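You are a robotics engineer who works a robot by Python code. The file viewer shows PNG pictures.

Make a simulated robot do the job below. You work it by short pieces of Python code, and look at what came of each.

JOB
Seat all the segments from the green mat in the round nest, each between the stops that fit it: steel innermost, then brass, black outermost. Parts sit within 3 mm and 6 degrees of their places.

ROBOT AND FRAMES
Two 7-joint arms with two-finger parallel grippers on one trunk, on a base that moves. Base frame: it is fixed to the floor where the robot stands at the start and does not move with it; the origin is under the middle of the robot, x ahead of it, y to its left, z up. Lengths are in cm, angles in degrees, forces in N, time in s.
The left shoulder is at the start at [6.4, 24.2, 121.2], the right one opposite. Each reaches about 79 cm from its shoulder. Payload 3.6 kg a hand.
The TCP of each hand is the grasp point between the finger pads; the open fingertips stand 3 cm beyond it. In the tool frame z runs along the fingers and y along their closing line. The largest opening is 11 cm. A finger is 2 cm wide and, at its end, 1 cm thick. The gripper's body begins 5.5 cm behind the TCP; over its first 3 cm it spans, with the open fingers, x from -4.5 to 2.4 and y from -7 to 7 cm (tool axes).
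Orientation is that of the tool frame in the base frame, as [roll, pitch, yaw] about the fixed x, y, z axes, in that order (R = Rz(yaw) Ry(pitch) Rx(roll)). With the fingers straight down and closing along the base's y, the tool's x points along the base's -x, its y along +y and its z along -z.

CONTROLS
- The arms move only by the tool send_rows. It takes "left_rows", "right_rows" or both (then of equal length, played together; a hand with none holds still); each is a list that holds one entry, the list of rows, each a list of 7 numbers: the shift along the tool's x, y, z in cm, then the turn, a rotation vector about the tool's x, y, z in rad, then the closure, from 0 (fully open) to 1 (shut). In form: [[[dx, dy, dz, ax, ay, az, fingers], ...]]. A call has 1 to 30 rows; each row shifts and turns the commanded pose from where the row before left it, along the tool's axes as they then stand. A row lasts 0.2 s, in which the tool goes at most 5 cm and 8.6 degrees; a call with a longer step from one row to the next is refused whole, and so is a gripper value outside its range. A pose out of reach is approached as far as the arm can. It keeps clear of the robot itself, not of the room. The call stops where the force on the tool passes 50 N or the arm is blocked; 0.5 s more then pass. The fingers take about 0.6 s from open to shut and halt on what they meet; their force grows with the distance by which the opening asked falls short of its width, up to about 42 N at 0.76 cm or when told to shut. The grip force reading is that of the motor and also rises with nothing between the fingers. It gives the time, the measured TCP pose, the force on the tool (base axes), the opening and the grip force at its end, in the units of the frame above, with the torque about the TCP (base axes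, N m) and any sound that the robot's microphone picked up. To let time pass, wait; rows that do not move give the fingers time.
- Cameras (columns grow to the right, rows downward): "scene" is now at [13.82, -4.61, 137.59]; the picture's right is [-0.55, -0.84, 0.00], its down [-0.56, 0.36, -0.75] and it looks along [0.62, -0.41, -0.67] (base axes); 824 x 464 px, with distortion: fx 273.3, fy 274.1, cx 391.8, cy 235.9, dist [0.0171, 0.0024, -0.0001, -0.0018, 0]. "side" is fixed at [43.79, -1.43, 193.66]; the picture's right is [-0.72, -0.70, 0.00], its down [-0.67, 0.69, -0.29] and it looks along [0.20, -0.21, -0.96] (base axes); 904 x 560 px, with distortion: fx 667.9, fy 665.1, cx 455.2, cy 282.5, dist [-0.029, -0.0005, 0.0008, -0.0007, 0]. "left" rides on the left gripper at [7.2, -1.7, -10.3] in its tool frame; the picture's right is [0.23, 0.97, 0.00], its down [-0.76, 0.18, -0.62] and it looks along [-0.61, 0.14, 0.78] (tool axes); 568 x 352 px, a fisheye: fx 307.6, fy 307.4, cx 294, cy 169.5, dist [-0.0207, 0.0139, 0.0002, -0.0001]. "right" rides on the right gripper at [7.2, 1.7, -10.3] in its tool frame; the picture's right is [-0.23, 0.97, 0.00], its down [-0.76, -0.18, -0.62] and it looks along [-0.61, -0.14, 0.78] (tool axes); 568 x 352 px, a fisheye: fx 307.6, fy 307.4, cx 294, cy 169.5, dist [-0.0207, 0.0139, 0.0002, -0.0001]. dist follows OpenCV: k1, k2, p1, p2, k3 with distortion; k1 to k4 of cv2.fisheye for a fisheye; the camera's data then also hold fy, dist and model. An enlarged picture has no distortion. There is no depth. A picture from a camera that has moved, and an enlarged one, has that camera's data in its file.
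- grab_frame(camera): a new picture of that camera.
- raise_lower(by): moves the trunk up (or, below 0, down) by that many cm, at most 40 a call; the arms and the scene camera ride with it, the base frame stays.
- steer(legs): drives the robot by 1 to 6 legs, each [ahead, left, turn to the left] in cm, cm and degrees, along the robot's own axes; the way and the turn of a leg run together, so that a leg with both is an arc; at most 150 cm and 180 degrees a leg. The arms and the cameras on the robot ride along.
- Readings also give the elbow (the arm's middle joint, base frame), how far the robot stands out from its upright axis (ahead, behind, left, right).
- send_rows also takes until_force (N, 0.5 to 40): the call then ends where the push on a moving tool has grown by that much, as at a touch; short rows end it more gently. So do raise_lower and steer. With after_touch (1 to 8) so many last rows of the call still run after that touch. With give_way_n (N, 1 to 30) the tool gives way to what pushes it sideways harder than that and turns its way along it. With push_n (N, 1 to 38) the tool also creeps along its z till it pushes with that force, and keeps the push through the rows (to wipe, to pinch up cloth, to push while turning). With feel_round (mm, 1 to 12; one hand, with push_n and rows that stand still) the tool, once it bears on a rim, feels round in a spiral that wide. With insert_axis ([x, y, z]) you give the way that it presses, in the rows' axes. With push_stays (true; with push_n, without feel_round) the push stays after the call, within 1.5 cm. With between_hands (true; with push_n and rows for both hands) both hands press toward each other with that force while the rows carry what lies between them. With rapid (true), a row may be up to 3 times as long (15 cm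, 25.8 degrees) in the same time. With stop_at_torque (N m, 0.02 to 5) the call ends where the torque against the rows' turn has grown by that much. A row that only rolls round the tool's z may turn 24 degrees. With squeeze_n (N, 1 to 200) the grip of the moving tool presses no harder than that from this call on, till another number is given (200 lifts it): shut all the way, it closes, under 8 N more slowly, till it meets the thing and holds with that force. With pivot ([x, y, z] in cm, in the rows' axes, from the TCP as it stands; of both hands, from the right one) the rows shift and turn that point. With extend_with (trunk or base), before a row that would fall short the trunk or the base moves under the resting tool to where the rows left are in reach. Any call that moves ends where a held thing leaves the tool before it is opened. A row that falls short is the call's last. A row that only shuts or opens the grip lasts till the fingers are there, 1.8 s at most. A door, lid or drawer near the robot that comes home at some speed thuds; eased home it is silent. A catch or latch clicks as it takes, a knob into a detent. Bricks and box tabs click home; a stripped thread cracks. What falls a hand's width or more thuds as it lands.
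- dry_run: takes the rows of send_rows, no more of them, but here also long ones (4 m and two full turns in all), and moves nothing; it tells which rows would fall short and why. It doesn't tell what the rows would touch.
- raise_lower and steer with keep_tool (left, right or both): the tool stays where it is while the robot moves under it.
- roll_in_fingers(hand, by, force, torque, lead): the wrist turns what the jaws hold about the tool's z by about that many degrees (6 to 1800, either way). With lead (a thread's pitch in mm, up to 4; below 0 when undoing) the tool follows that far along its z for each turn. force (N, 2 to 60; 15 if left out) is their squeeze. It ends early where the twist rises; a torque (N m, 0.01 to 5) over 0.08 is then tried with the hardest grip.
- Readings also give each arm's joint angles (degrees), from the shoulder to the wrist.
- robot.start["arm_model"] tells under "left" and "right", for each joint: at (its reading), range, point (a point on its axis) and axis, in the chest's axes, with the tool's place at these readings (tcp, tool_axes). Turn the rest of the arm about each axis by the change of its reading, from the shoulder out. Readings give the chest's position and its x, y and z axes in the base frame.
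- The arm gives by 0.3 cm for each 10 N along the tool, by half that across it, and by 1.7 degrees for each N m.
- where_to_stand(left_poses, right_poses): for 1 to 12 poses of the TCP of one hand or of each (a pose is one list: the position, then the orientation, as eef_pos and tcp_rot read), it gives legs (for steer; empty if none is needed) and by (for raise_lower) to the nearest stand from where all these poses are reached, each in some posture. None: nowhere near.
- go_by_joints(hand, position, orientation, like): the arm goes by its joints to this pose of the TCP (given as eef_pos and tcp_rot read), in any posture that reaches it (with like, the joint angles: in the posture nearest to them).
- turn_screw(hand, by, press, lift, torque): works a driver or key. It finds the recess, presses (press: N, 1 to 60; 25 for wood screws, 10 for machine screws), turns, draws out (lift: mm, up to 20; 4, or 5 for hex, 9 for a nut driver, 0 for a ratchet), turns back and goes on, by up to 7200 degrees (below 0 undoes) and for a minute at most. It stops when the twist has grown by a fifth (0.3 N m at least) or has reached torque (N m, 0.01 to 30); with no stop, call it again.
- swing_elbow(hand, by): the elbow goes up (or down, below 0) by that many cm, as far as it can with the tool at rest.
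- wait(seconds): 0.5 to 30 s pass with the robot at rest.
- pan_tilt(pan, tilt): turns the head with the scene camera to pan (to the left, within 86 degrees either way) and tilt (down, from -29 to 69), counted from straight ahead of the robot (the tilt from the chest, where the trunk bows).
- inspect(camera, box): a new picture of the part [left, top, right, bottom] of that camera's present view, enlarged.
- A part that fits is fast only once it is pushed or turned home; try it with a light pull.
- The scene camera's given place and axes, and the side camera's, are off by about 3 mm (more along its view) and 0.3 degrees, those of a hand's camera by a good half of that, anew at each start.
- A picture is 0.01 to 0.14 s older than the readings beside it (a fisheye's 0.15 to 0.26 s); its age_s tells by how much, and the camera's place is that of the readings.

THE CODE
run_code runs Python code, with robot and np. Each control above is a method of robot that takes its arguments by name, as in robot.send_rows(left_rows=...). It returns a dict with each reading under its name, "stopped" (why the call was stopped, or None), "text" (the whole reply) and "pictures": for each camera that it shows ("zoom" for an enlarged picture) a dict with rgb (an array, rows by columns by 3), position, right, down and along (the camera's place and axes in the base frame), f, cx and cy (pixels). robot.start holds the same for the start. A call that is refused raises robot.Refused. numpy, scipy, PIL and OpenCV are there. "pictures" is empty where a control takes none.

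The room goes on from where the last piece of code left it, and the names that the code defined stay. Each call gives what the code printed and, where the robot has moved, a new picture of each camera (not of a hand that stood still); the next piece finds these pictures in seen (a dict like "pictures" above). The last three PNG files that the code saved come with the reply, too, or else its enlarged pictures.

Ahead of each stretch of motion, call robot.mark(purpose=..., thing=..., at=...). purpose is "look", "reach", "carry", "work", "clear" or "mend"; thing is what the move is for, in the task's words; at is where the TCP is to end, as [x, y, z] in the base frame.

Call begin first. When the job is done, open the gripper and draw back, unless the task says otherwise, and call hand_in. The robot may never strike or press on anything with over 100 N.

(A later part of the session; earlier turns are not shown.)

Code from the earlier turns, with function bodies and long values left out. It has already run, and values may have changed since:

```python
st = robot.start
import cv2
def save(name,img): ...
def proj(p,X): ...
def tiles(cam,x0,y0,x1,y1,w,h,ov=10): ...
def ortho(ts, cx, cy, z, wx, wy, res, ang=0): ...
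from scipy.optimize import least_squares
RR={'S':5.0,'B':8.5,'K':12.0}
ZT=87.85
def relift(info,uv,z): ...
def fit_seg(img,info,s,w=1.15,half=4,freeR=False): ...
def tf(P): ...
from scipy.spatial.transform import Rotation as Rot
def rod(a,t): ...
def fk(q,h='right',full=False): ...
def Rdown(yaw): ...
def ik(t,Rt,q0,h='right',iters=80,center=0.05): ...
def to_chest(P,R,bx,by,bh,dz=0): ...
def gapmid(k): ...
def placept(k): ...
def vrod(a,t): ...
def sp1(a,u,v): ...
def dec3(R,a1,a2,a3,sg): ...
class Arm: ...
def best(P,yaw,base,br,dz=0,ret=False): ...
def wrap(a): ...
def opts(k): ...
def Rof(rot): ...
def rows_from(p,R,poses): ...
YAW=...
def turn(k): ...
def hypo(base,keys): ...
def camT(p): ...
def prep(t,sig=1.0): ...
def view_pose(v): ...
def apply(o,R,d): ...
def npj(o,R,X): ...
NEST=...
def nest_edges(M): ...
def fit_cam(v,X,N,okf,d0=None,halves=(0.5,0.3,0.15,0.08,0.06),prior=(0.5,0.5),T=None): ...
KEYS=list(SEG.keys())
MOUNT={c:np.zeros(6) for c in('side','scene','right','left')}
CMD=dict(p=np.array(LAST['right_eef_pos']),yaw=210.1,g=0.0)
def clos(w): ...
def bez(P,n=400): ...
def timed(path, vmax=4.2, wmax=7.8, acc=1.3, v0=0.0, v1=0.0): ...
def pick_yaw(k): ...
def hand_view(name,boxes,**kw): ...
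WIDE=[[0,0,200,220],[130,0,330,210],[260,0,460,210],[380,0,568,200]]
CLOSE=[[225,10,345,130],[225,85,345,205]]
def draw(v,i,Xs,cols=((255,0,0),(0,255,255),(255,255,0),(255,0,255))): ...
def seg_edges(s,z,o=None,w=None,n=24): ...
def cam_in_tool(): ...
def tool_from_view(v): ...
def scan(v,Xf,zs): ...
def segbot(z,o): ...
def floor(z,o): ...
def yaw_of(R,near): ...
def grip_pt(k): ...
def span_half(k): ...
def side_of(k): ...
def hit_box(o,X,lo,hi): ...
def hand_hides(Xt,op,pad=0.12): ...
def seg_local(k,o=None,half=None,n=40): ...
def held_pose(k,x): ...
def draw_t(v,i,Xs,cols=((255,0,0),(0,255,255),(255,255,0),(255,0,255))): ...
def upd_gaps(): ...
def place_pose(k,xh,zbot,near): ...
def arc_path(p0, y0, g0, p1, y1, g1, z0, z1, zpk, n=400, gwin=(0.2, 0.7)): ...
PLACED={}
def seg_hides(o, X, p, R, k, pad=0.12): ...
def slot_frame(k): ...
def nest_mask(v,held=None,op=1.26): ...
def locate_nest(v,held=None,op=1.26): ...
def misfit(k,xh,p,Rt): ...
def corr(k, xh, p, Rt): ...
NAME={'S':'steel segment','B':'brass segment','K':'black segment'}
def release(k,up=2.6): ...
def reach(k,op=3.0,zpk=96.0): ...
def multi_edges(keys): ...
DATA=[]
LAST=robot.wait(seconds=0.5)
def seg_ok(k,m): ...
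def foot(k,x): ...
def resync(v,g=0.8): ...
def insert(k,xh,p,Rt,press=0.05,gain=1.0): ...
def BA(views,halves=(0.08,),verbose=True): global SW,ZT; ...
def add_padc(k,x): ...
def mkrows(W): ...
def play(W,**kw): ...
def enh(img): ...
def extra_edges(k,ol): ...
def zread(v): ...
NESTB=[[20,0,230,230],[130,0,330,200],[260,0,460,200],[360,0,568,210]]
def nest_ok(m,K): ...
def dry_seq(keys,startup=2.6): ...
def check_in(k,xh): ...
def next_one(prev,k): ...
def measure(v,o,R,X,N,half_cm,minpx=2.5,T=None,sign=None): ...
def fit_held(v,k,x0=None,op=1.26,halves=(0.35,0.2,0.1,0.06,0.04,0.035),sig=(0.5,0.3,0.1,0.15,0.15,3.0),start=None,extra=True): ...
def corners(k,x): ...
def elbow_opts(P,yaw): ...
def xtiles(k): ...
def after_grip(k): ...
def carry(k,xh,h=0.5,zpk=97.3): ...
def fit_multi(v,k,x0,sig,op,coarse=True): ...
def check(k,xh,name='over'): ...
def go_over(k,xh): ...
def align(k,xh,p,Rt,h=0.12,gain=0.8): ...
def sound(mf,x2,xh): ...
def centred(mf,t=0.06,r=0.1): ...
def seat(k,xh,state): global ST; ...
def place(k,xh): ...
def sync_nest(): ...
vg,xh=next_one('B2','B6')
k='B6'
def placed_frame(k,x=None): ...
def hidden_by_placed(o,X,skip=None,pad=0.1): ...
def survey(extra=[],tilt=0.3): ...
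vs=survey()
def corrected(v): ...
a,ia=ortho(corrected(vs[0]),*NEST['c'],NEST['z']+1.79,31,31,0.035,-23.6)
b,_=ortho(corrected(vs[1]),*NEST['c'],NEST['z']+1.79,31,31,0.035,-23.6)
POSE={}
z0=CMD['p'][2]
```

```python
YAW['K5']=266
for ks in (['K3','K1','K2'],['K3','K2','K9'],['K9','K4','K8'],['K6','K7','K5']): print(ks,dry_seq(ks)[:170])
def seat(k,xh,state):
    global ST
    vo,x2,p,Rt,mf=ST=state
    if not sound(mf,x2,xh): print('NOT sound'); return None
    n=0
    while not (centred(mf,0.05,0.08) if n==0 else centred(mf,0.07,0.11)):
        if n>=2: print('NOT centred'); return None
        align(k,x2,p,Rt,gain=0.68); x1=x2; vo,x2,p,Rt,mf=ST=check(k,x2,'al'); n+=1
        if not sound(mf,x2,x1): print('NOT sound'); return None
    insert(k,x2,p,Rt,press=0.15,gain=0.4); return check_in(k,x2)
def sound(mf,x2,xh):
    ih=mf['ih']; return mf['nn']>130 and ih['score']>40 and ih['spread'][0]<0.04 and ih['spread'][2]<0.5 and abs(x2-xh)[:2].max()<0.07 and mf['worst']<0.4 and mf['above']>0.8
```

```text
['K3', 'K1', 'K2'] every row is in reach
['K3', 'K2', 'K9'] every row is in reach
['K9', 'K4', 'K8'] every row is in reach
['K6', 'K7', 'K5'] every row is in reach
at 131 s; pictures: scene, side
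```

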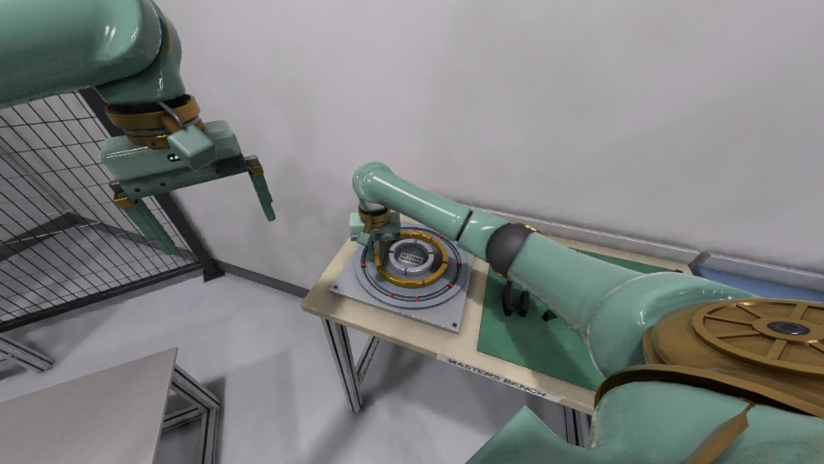

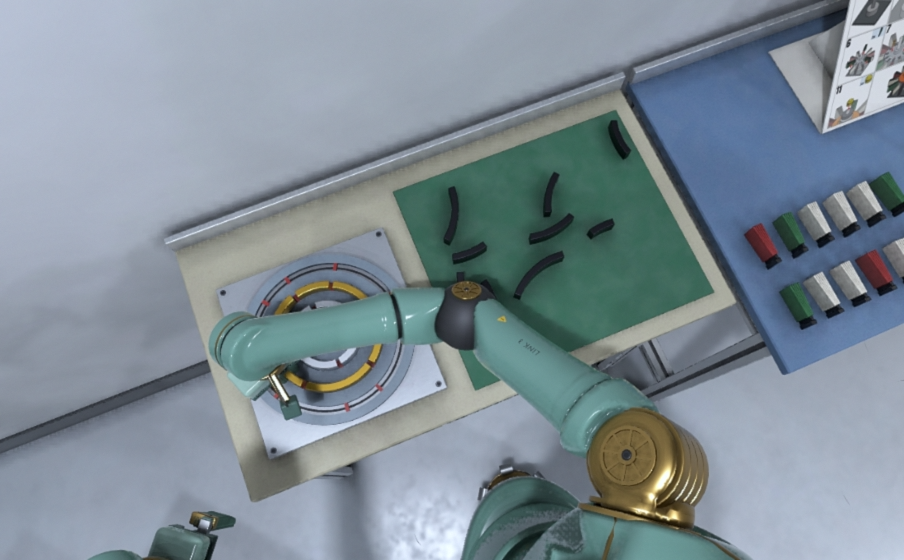

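```python
def next_one(prev,k,op=3.0):
    release(prev); sync_nest(); reach(k,op=op); return after_grip(k)
vg,xh=next_one('B6','K3',op=2.8); k='K3'; print(LAST['right_elbow'])
```

```text
t 132.4 n 4 stop None pos [74.94, 5.42, 93.04] err [0.01 0.06 0.12] [ 0.1   0.1  -0.18] F [-0.4, 1.4, 0.4] open 2.29 0.1 q [62, 33, -47, 78, 103, -129, 107]
t 135.9 n 15 stop None pos [63.22, -23.45, 89.46] err [ 0.09 -0.03 -0.13] [0.13 0.05 0.09] F [0.5, 0.0, 0.2] open 1.21 42.1 q [21, 97, -45, 119, 100, -70, 100]
 vis-cmd [-0.1   0.02 -0.05] [ 0.06 -0.06  0.18] n 206 0.01
 held K3 side 1.0 [-0.095  0.011  1.583 -0.04   0.093  0.111] z prior 1.59 1.6 err 0.0051 141 (0, 8) 82 [0.001 0.001 0.016]
[48.02, -42.93, 123.44]
at 136 s; pictures: scene, right, side, held.png
```

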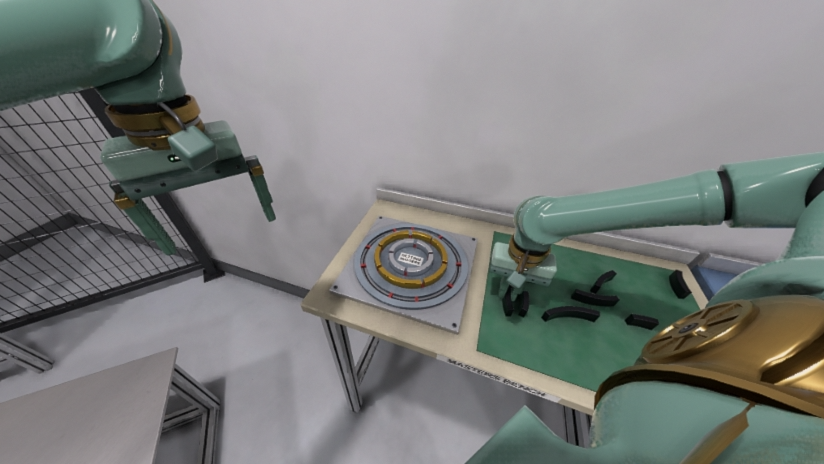

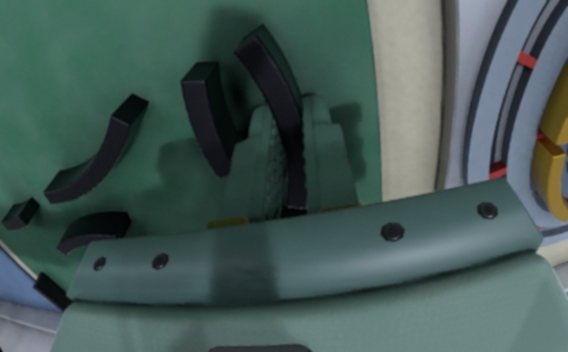

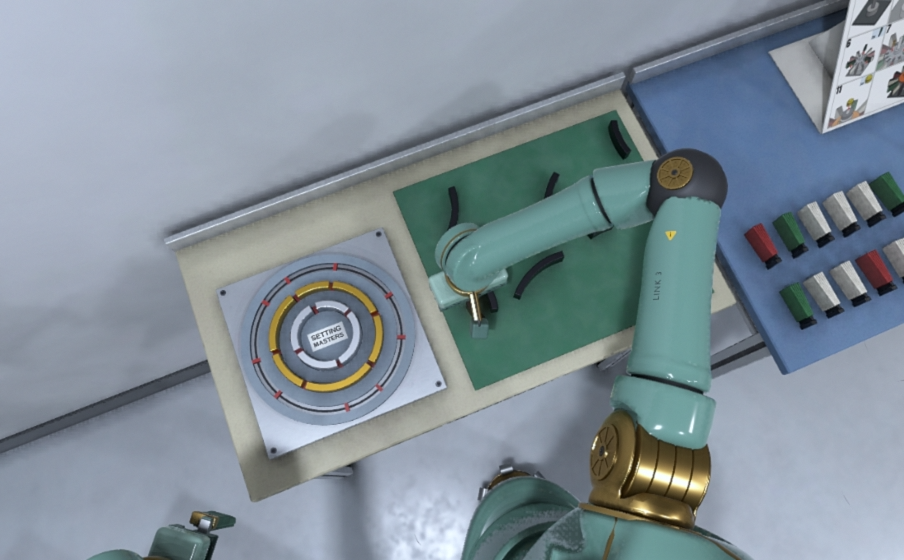

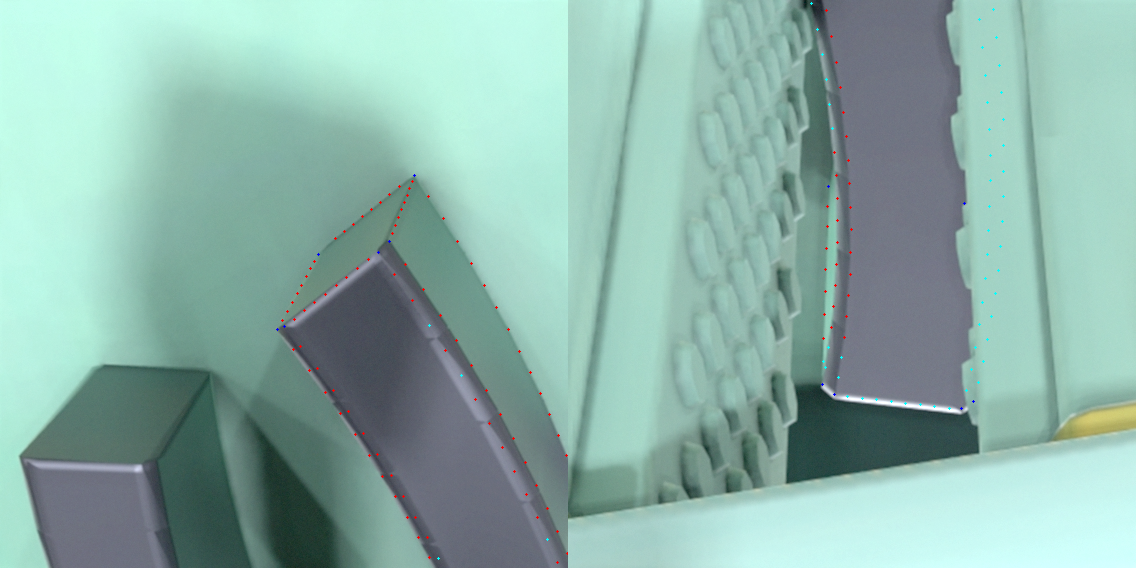

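```python
FE=dict(st['pictures']['right']); 
def hand_hides(Xt,op,pad=0.12):
    oc,Rc=cam_in_tool(); h=np.zeros(len(Xt),bool)
    for sg in(1,-1):
        for (t,z1,xw) in((1.15,3.05,1.05),(1.6,1.0,1.1)):
            y=sorted([sg*(op/2-pad),sg*(op/2+t+pad)]); h|=hit_box(oc,Xt,np.array([-xw-pad,y[0],-6]),np.array([xw+pad,y[1],z1+pad]))
    u=proj(dict(FE,position=oc,right=Rc[:,0],down=Rc[:,1],along=Rc[:,2]),Xt)
    edge=np.interp(u[:,0],[60,90,210,290,360,505,545],[300,240,227,217,206,176,245])
    return h|(u[:,1]>edge-2-pad*15)
vg,xh=after_grip(k)
def safe_place(k,xh):
    z0=CMD['p'][2]; t0=LAST['time']
    try: mi=place(k,xh); print(LAST['right_elbow']); return mi
    except RuntimeError as e:
        if LAST['time']==t0: CMD['p'][2]=z0
        print('dry run:',e)
mi=safe_place(k,xh)
```

```text
vis-cmd [-0.1   0.01 -0.05] [ 0.06 -0.04  0.18] n 206 0.011
 held K3 side 1.0 [-0.095  0.011  1.582 -0.057  0.089  0.117] z prior 1.58 1.6 err 0.0047 152 (7, 8) 94 [0.008 0.002 0.039]
t 139.8 n 19 stop None pos [83.91, 4.61, 91.78] err [-0.15 -0.11 -0.  ] [-0.15 -0.13  0.1 ] F [-0.4, 0.1, -2.2] open 1.21 41.5 q [73, 23, -46, 42, 88, -114, 126]
 nest fit 178 0.0048 vis-cmd [-0.004 -0.117 -0.018] [-0.11 -0.18  0.22] vis-read [ 0.15 -0.01 -0.02]
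 held change [ 0.013  0.001 -0.011 -0.191 -0.006  0.17 ] 0.0034 141 (7, 0) 100 [0.009 0.003 0.06 ]
 misfit d [-0.061 -0.086] ang 0.05 tilt [-0.32  0.12] above floor 1.24 worst 0.102
align [-0.008  0.105] -0.05 down 0.32
t 140.7 n 4 stop None pos [83.98, 4.76, 91.66] err [-0.07 -0.03  0.2 ] [-0.22 -0.05  0.14] F [-0.1, 0.0, -1.7] open 1.21 42.1 q [73, 23, -46, 41, 88, -114, 126]
 nest fit 172 0.0051 vis-cmd [-0.065 -0.02   0.034] [-0.05 -0.14  0.32] vis-read [ 0.01  0.01 -0.17]
 held change [-0.002 -0.001  0.001 -0.067 -0.016 -0.004] 0.0034 140 (7, 0) 106 [0.003 0.001 0.006]
 misfit d [-0.001  0.089] ang 0.12 tilt [-0.39  0.06] above floor 0.97 worst 0.089
align [ 0.058 -0.067] -0.12 down 0.05
t 141.6 n 4 stop None pos [84.06, 4.59, 91.43] err [-0.03 -0.15  0.02] [-0.15 -0.13  0.22] F [-0.5, 0.5, -1.8] open 1.21 41.9 q [73, 23, -46, 41, 87, -114, 126]
 nest fit 159 0.005 vis-cmd [-0.052 -0.046  0.01 ] [-0.06 -0.15  0.39] vis-read [-0.02  0.11 -0.01]
 held change [ 0.004  0.001 -0.008  0.02   0.058  0.001] 0.003 142 (7, 0) 106 [0.001 0.001 0.008]
 misfit d [-0.007  0.006] ang 0.10 tilt [-0.37  0.01] above floor 0.90 worst 0.012
correct [ 0.009 -0.   ] -0.1 drop 0.9
t 143.2 n 7 stop None pos [84.13, 4.72, 90.57] err [ 0.03 -0.02  0.22] [-0.08 -0.06 -0.34] F [1.6, 0.3, 0.0] open 1.21 41.7 q [72, 22, -46, 39, 86, -112, 125]
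 mean F [0.47, -0.5, 0.25]
 IN: nest fit 141 vis-cmd [-0.074 -0.012  0.136] [-0.01 -0.08 -0.09] d [-0.001  0.049] ang -0.42 above floor -0.02 worst 0.052
[59.73, -11.27, 110.54]
at 143 s; pictures: scene, right, side, chk_over.png, chk_al.png, chk_in.png
```

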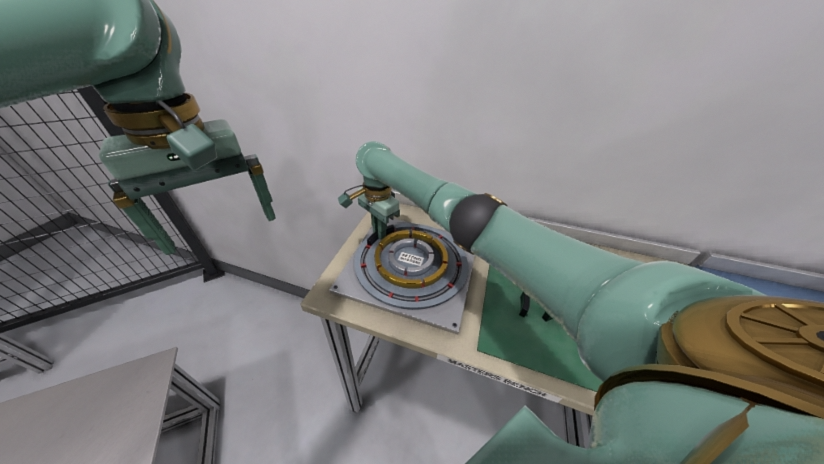

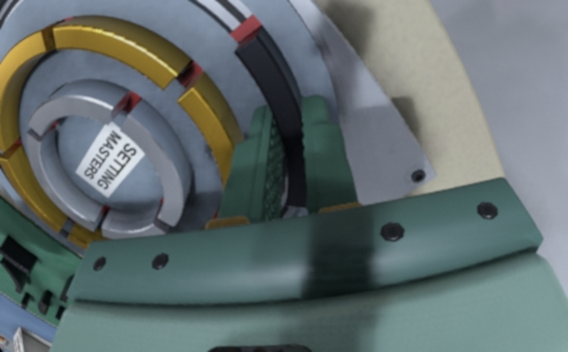

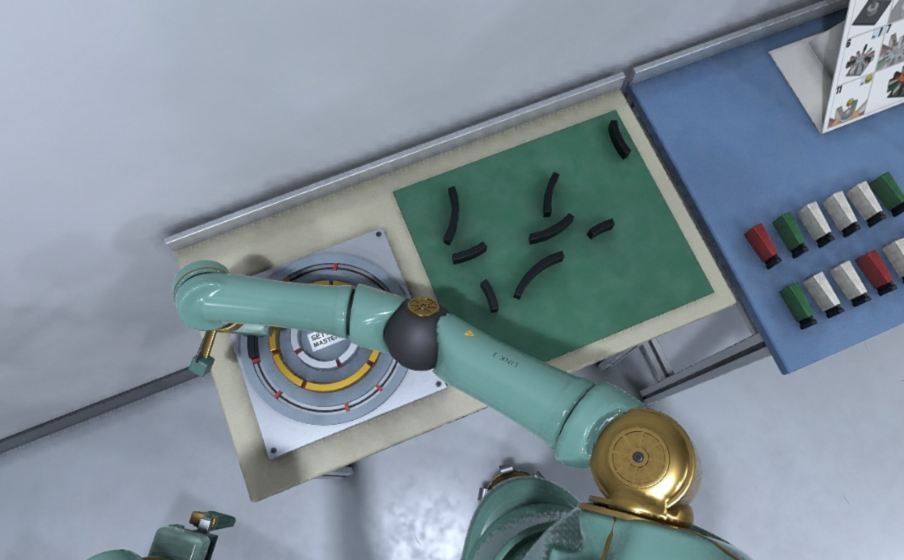

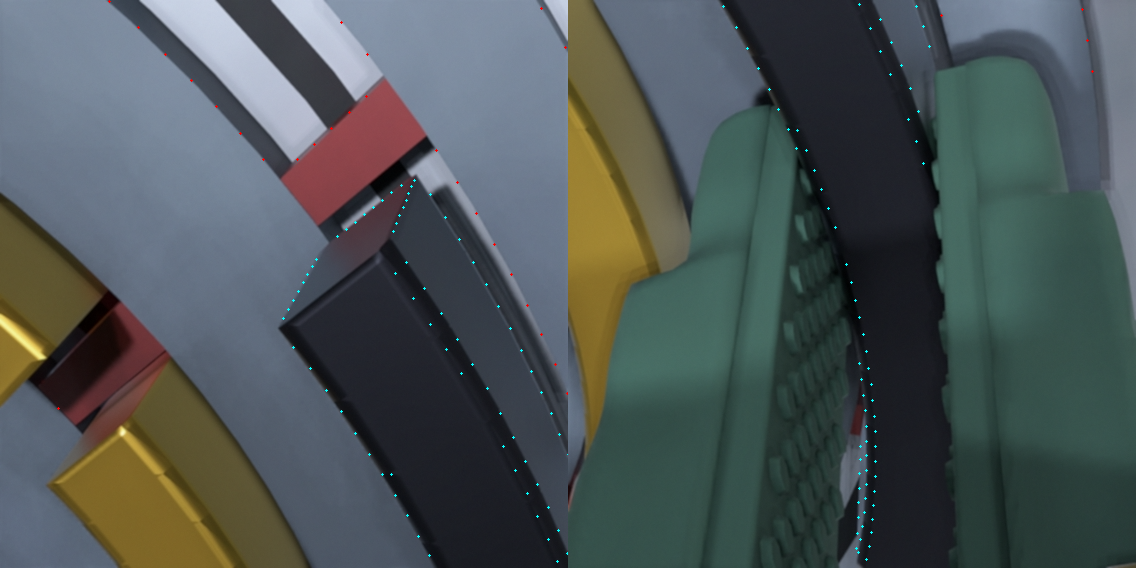

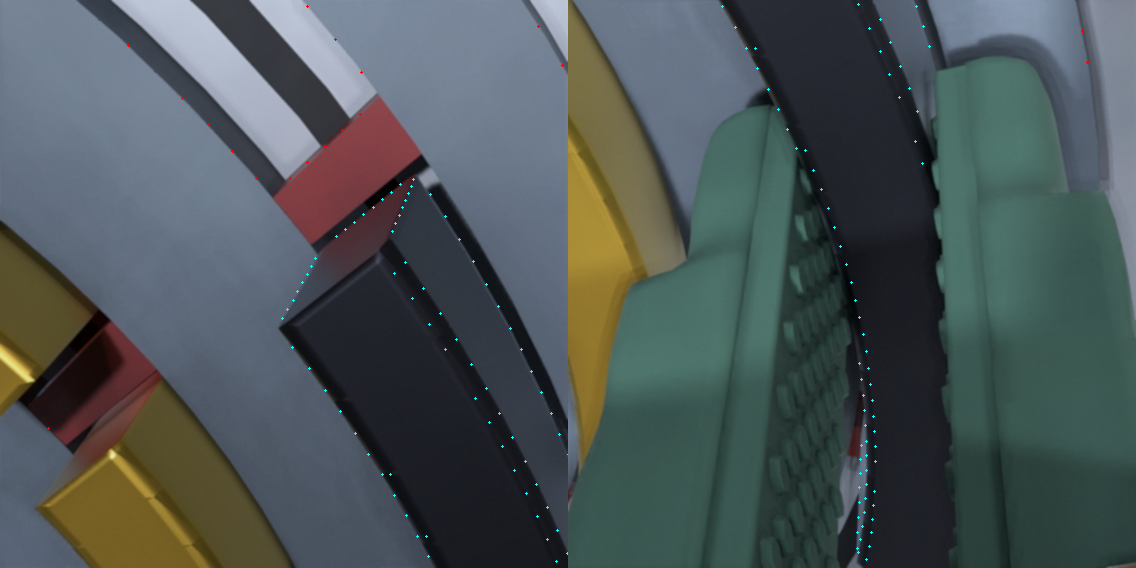

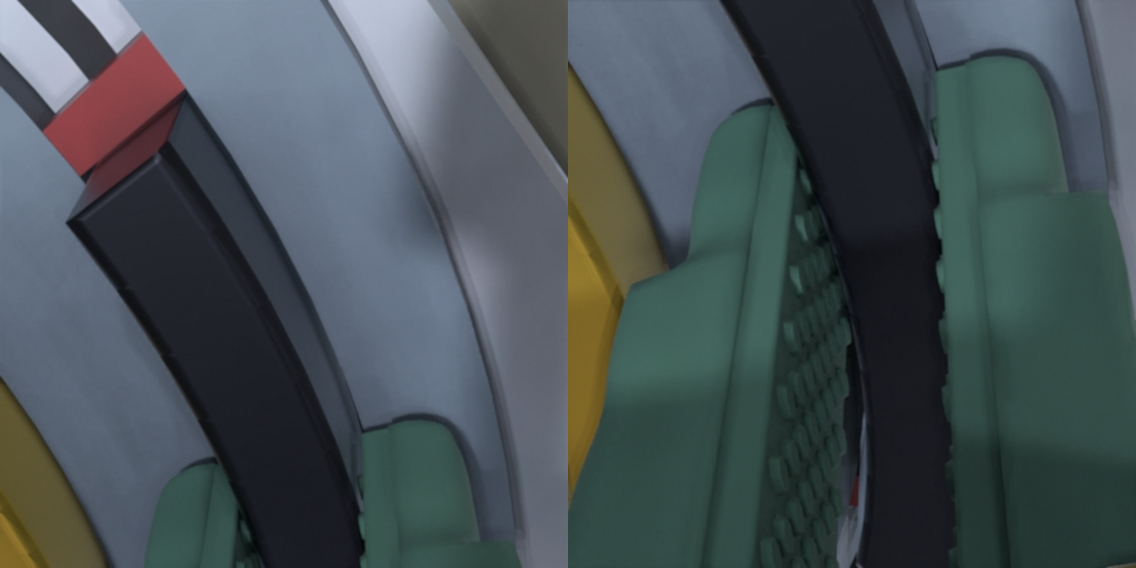

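```python
def align(k,xh,p,Rt,h=0.12,gain=0.8,first=False):
    dxy,dy,drop,mf=corr(k,xh,p,Rt); z0=CMD['p'][2]; z=z0-max(0,drop-0.8-h)
    step=dxy+0.45*np.clip((p-CMD['p'])[:2],-0.16,0.16) if first else gain*dxy
    q=CMD['p'][:2]+step; y=CMD['yaw']+0.85*dy
    print('align',dxy.round(3),'step',step.round(3),round(dy,2),'down',round(z0-z,2))
    robot.mark(purpose='carry',thing=NAME[k[0]],at=[*q,z0-drop])
    return play([[*q,0.6*z0+0.4*z,y,1],[*q,z,y,1],[*q,z,y,1],[*q,z,y,1]])
def sound(mf,x2,xh):
    ih=mf['ih']; return mf['nn']>95 and ih['score']>40 and ih['spread'][0]<0.04 and ih['spread'][2]<0.5 and abs(x2-xh)[:2].max()<0.07 and mf['worst']<0.4 and mf['above']>0.8
def seat(k,xh,state):
    global ST
    vo,x2,p,Rt,mf=ST=state
    if not sound(mf,x2,xh): print('NOT sound'); return None
    n=0
    while not (centred(mf,0.04,0.08) if n==0 else centred(mf,0.07,0.11)):
        if n>=2: print('NOT centred'); return None
        align(k,x2,p,Rt,gain=0.7,first=n==0); x1=x2; vo,x2,p,Rt,mf=ST=check(k,x2,'al'); n+=1
        if not sound(mf,x2,x1): print('NOT sound'); return None
    insert(k,x2,p,Rt,press=0.15,gain=0.4); return check_in(k,x2)
vg,xh=next_one('K3','K1'); k='K1'; print(LAST['right_elbow'])
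```

```text
t 144.7 n 4 stop None pos [84.06, 4.78, 93.14] err [-0.04  0.04  0.19] [-0.08 -0.06 -0.34] F [-0.8, -0.4, 0.5] open 2.32 0.1 q [74, 23, -45, 43, 89, -117, 129]
t 148.3 n 16 stop None pos [74.85, -32.87, 89.77] err [-0.12 -0.01  0.18] [ 0.14 -0.01 -0.01] F [0.7, 0.8, 0.6] open 1.18 42.0 q [15, 86, -27, 84, 112, -85, 101]
 vis-cmd [-0.16  0.01  0.05] [0.   0.06 0.02] n 246 0.012
 held K1 side -1.0 [-0.116 -0.098  1.761 -0.148  0.121 -0.206] z prior 1.76 1.7 err 0.0038 93 (8, 0) 61 [0.12  0.001 0.575]
[48.96, -42.2, 118.42]
at 148 s; pictures: scene, right, side, held.png
```

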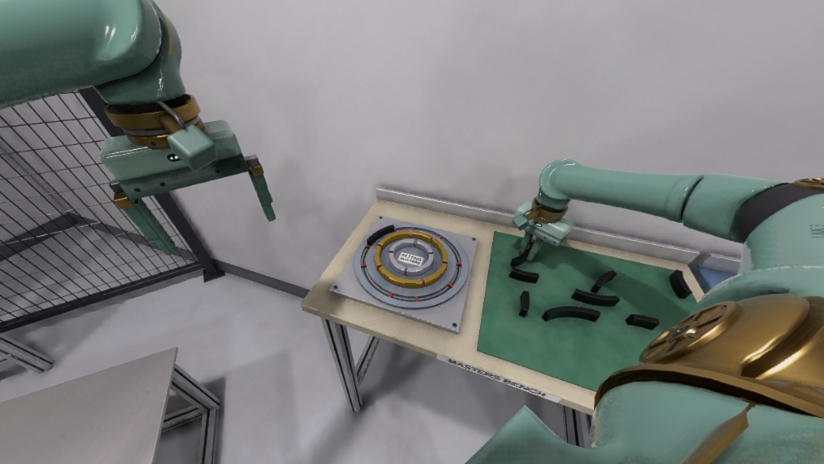

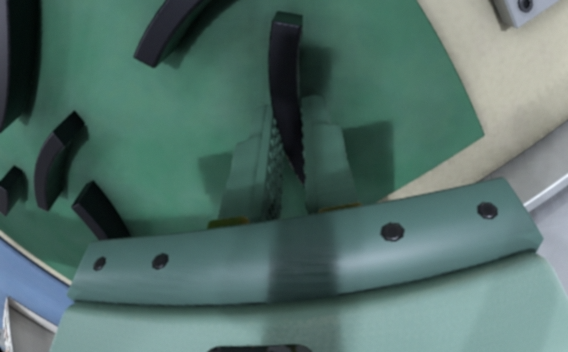

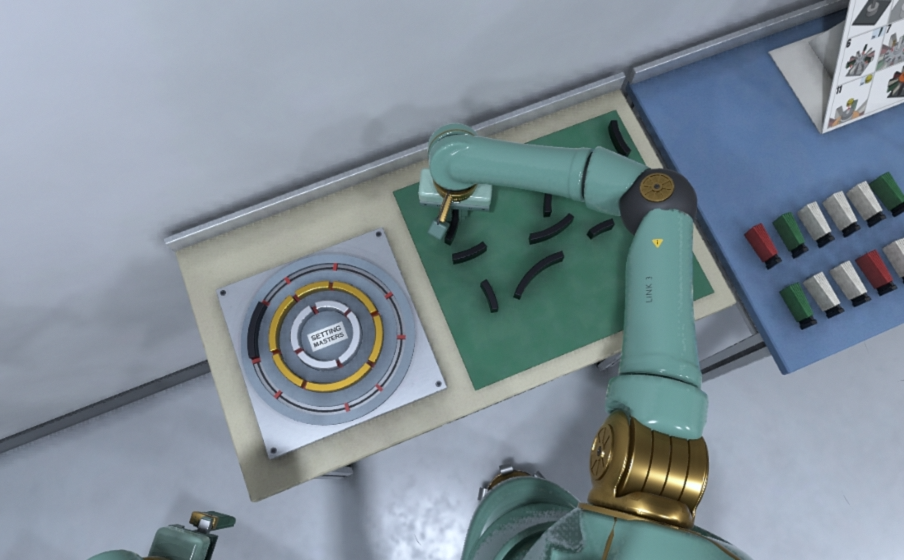

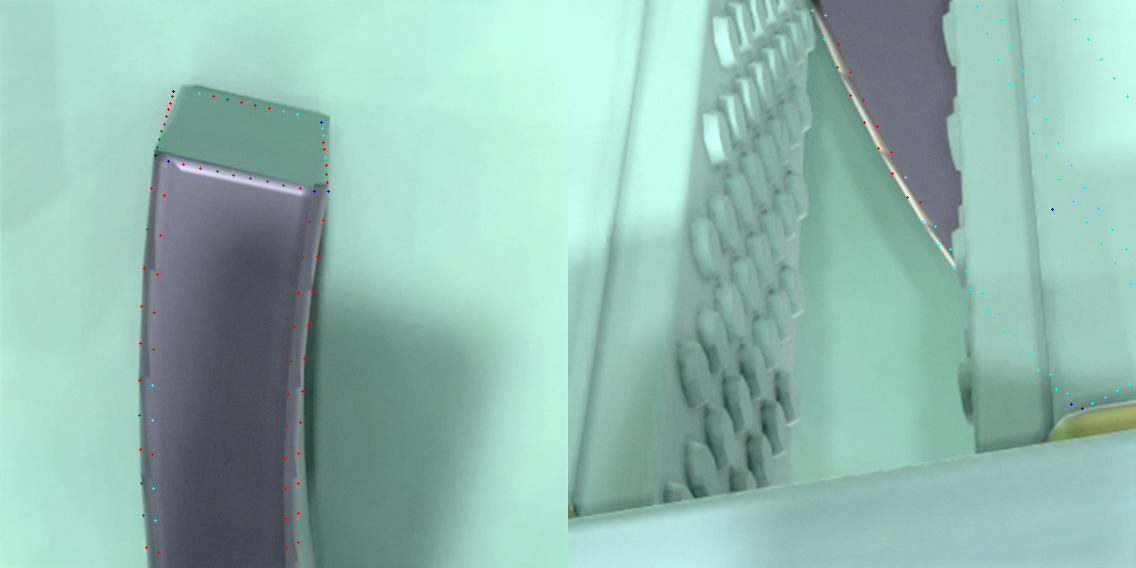

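```python
_measure=measure
def measure(v,o,R,X,N,half_cm,minpx=2.5,T=None,sign=None):
    if sign is None or not CHROMA[0] or not (sign!=0).any(): return _measure(v,o,R,X,N,half_cm,minpx,T,sign)
    m=_measure(v,o,R,X,N,half_cm,minpx,T,None)
    if 'ct' not in v or len(v['ct'])!=len(v['tiles']):
        v['ct']=[]
        for t in v['tiles']:
            g=cv2.GaussianBlur(t['rgb'].astype(np.float32),(0,0),1.0); v['ct'].append(dict(t,g=(g+8)/(g.sum(2,keepdims=True)+24)*400))
    s=sign!=0; m2=_measure(dict(v,tiles=v['ct']),o,R,X[s],N[s],half_cm,minpx,T[s],None)
    for key in('x','S'): m[key][s]=m2[key]
    return m
CHROMA=[True]
z=zread(vg)
for tl in(0.15,0.8):
    x_,ih=fit_multi(vg,k,[0,-0.015,z,0,0,0],(0.4,0.1,0.05,tl,0.2,3),1.18); print(x_.round(3),round(ih['err'],4),ih['n'],ih['nend'],ih['score'],ih['spread'])
xh=x_
save('held',np.hstack([enh(draw_t(vg,i,[ih['X'][ih['ok']],ih['X'][~ih['ok']],corners(k,xh)],cols=((255,0,0),(0,255,255),(0,0,255)))) for i in(8,7)]))
```

```text
[ 0.032 -0.104  1.795 -0.076 -0.035  0.567] 0.003 83 (0, 0) 58 [0.113 0.004 0.578]
[-0.077 -0.103  1.767 -1.5   -0.066 -0.014] 0.0025 99 (8, 0) 76 [0.008 0.006 0.14 ]
at 148 s; pictures: held.png
```

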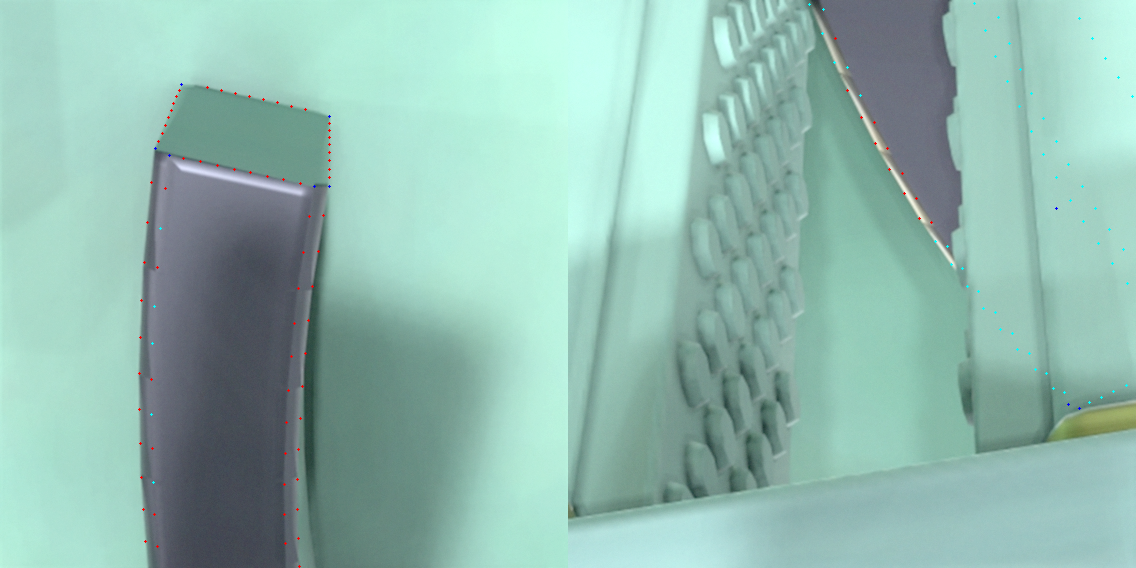

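```python
def after_grip(k):
    left=[x for x in KEYS if x!=k and x not in PLACED]
    v=hand_view('grip'+k,WIDE+CLOSE+xtiles(k),segs=left,nest=False); z=zread(v); zs=0.06; zv=None
    if left:
        X,N,okf=multi_edges(left); v['d'],ok,e,m=fit_cam(v,X,N,okf,d0=MOUNT['right'],halves=(0.3,0.2,0.12,0.08),prior=(0.1,0.1))
        p,Rt=tool_from_view(v); zv=p[2]-ZT
        if ok.sum()>150 and abs(zv-z)<0.15: z=(z+zv)/2; zs=0.05
    xh,ih=fit_multi(v,k,[0,side_of(k)*0.15/(RR[k[0]]-0.6)-0.01,z,0,0,0],(0.4,0.1,zs,0.7,0.2,3),LAST['right_opening'])
    print(' held',k,'side',side_of(k),xh.round(3),'z prior',round(z,2),zv and round(zv,2),'err',round(ih['err'],4),ih['n'],ih['nend'],ih['score'],ih['spread'])
    n=len(v['tiles']); save('held',np.hstack([enh(draw_t(v,i,[ih['X'][ih['ok']],ih['X'][~ih['ok']],corners(k,xh)],cols=((255,0,0),(0,255,255),(0,0,255)))) for i in(8 if n>8 else 6,7)]))
    return v,xh
def relaxed(k,xh):
    x=xh.copy(); x[1]=side_of(k)*0.25/(RR[k[0]]-0.6)-0.015; x[3]=0; return x
def check(k,xh,name='over'):
    v=hand_view(name+k,NESTB+CLOSE+xtiles(k)); op=LAST['right_opening']; X,ok,e=locate_nest(v,(k,xh),op); p,Rt=tool_from_view(v)
    er=np.degrees(Rot.from_matrix(Rt@Rdown(CMD['yaw']).T).as_rotvec())
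    print(' nest fit',ok.sum(),round(e,4),'vis-cmd',(p-CMD['p']).round(3),er.round(2),'vis-read',(p-v['read'][0]).round(2))
    C=[fit_multi(v,k,x0,(0.05,0.07,0.015,0.6 if name=='over' else 0.3,0.2,1.0),op,coarse=False) for x0 in([xh,relaxed(k,xh)] if name=='over' else [xh])]
    x2,ih=max(C,key=lambda c:c[1]['score']); print(' held change',(x2-xh).round(3),round(ih['err'],4),ih['n'],ih['nend'],[c[1]['score'] for c in C],ih['spread'])
    mf=misfit(k,x2,p,Rt); mf['above']=mf['zb']-NEST['z']+0.8; mf['nn']=ok.sum(); mf['ih']=ih
    print(' misfit d',mf['d'].round(3),'ang %.2f'%mf['ang'],'tilt',mf['tilt'].round(2),'above floor %.2f'%mf['above'],'worst %.3f'%mf['worst'])
    DATA.append(dict(k=k,name=name,cmd=CMD['p'].copy(),yaw=CMD['yaw'],e=p-CMD['p'],er=er,q=LAST['right_joint angles'],mf=mf))
    n=len(v['tiles']); save('chk_'+name,np.hstack([draw(v,i,[X[ok],(ih['X'][ih['ok']])@Rt.T+p]) for i in(8 if n>8 else 4,5)]))
    return v,x2,p,Rt,mf
CMD['p'][2]+=0.5*(xh[2]+ZT-CMD['p'][2]); carry(k,0.5*(xh+relaxed(k,xh)),h=0.45); ST=check(k,xh)
```

```text
t 152.2 n 19 stop None pos [78.11, -14.57, 91.8] err [ 0.03 -0.04 -0.17] [ 0.07  0.12 -0.35] F [-1.1, 0.6, -2.8] open 1.18 42.1 q [43, 54, -26, 84, 104, -126, 69]
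 nest fit 104 0.0026 vis-cmd [-0.026 -0.078 -0.059] [ 0.19  0.22 -0.11] vis-read [-0.06 -0.04  0.11]
 held change [ 0.003  0.051 -0.001  0.932 -0.011 -0.045] 0.0039 101 (8, 0) [67, 66] [0.002 0.011 0.308]
 misfit d [ 0.006 -0.057] ang -0.07 tilt [0.81 0.09] above floor 1.19 worst 0.057
at 152 s; pictures: scene, right, side, chk_over.png
```

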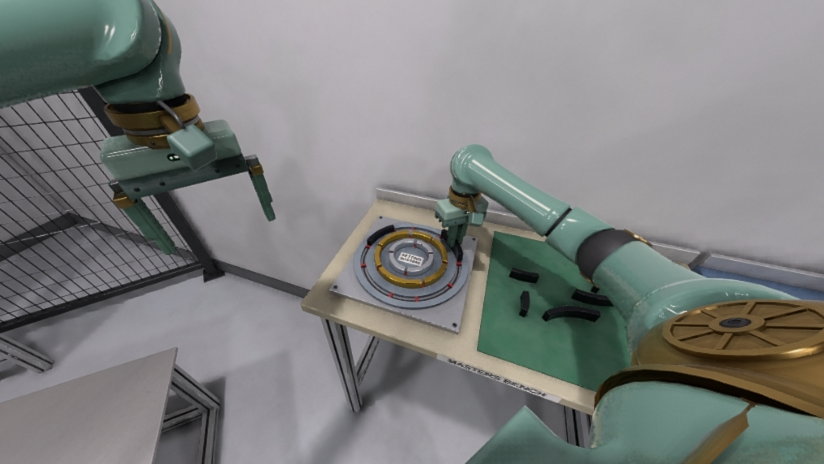

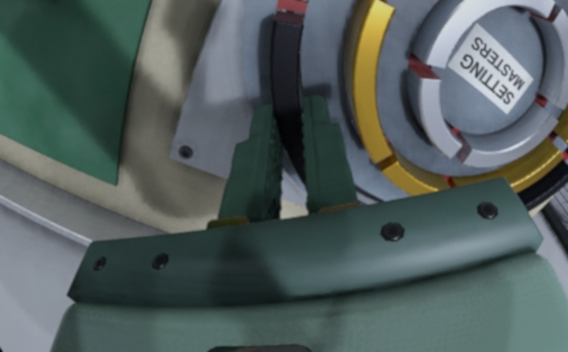

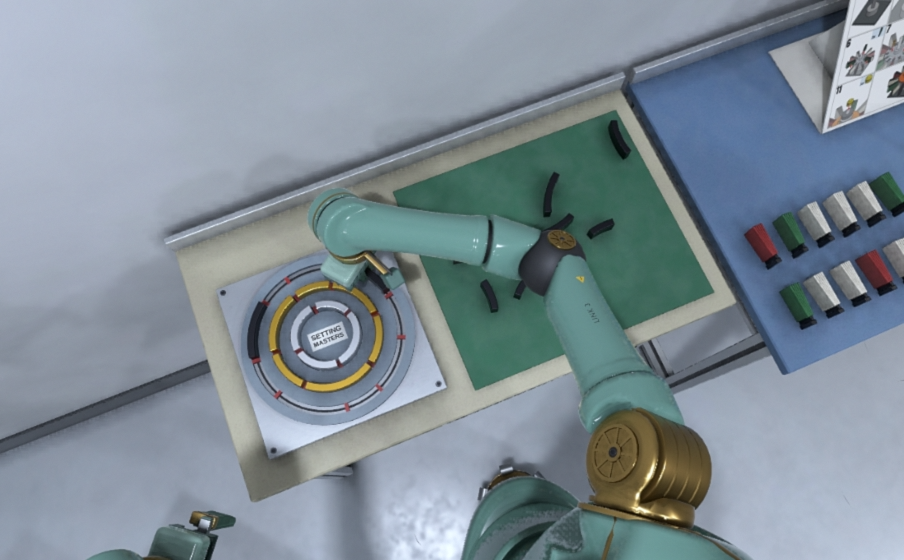

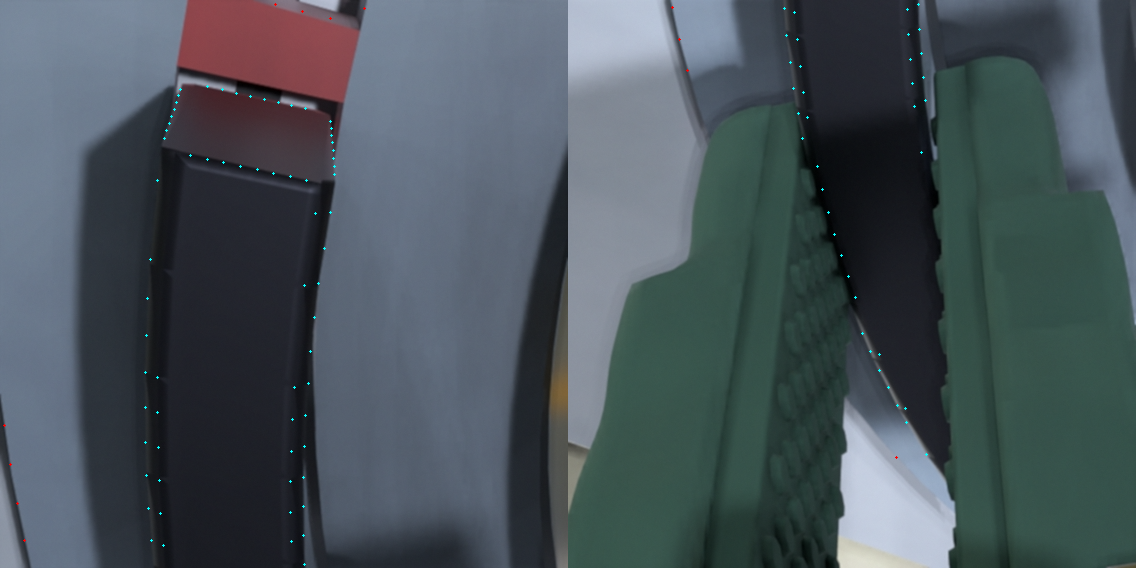

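```python
_th=[np.radians(np.arange(0,360,st_)) for st_ in(3,3,2,2,0.75,0.75,0.75)]
def nest_mask(v,held=None,op=1.26):
    placed=list(PLACED)
    def f(X):
        o,R=apply(*view_pose(v),v['d']); vis=np.ones(len(X),bool)
        if v['cam']=='right':
            p,Rt=tool_from_view(v); vis&=~hand_hides((X-p)@Rt,op,pad=0.15)
            if held:
                ph,Rh=held_pose(*held); vis&=~seg_hides(o,X,p+Rt@ph,Rt@Rh,held[0],0.07)
        for j in placed: vis&=~seg_hides(o,X,*slot_frame(j),j,0.16)
        return vis
    return f
vo,x2,p,Rt,mf=ST
X,ok,e=locate_nest(vo,(k,x2),1.18); p,Rt=tool_from_view(vo); m2=misfit(k,x2,p,Rt); print(ok.sum(),e,m2['d'].round(3),round(m2['ang'],2),m2['zb']-NEST['z']+0.8)
save('a',np.hstack([draw(vo,i,[X[ok]]) for i in(1,2,3)]))
```

```text
167 0.003017135652765204 [ 0.007 -0.059] -0.07 1.1911820890441505
at 152 s; pictures: a.png
```

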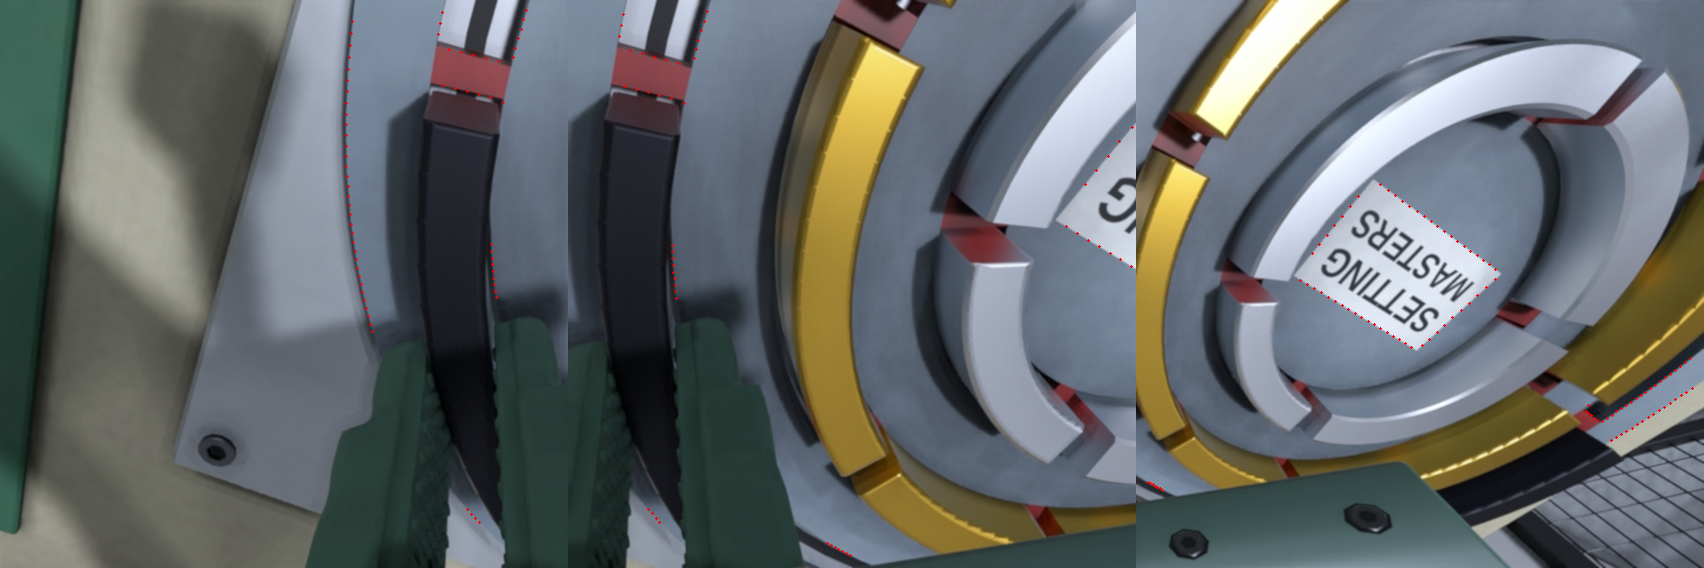

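```python
def sound(mf,x2,xh):
    ih=mf['ih']; return mf['nn']>95 and ih['score']>40 and ih['spread'][0]<0.04 and ih['spread'][2]<0.5 and abs(x2-xh)[0]<0.07 and abs(x2-xh)[1]<0.1 and mf['worst']<0.4 and mf['above']>0.8
def place(k,xh):
    CMD['p'][2]+=0.5*(xh[2]+ZT-CMD['p'][2]); carry(k,0.5*(xh+relaxed(k,xh)),h=0.45); return seat(k,xh,check(k,xh))
mi=seat(k,xh,ST)
```

```text
align [0.054 0.022] step [ 0.042 -0.014] 0.07 down 0.27
t 153.1 n 4 stop None pos [78.07, -14.52, 91.57] err [-0.05  0.02 -0.12] [ 0.07  0.12 -0.41] F [0.6, -0.4, -2.1] open 1.18 42.2 q [42, 54, -25, 84, 103, -126, 69]
 nest fit 154 0.0038 vis-cmd [-0.038 -0.041 -0.097] [ 0.21  0.22 -0.22] vis-read [ 0.01 -0.06  0.03]
 held change [-0.    -0.001 -0.003  0.112  0.011  0.03 ] 0.003 104 (8, 0) [71] [0.002 0.011 0.269]
 misfit d [-0.004 -0.021] ang -0.15 tilt [0.72 0.08] above floor 0.88 worst 0.024
correct [0.022 0.002] 0.15 drop 0.88
t 154.7 n 7 stop None pos [78.04, -14.52, 90.68] err [-0.09  0.02  0.02] [ 0.07  0.12 -0.47] F [0.0, -0.9, -1.4] open 1.18 41.5 q [42, 53, -25, 84, 102, -124, 68]
 mean F [0.15, -0.06, -1.16]
 IN: nest fit 135 vis-cmd [-0.09  -0.031  0.066] [ 0.14  0.08 -0.27] d [-0.018 -0.052] ang -0.13 above floor 0.01 worst 0.057
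at 155 s; pictures: scene, right, side, chk_al.png, chk_in.png
```

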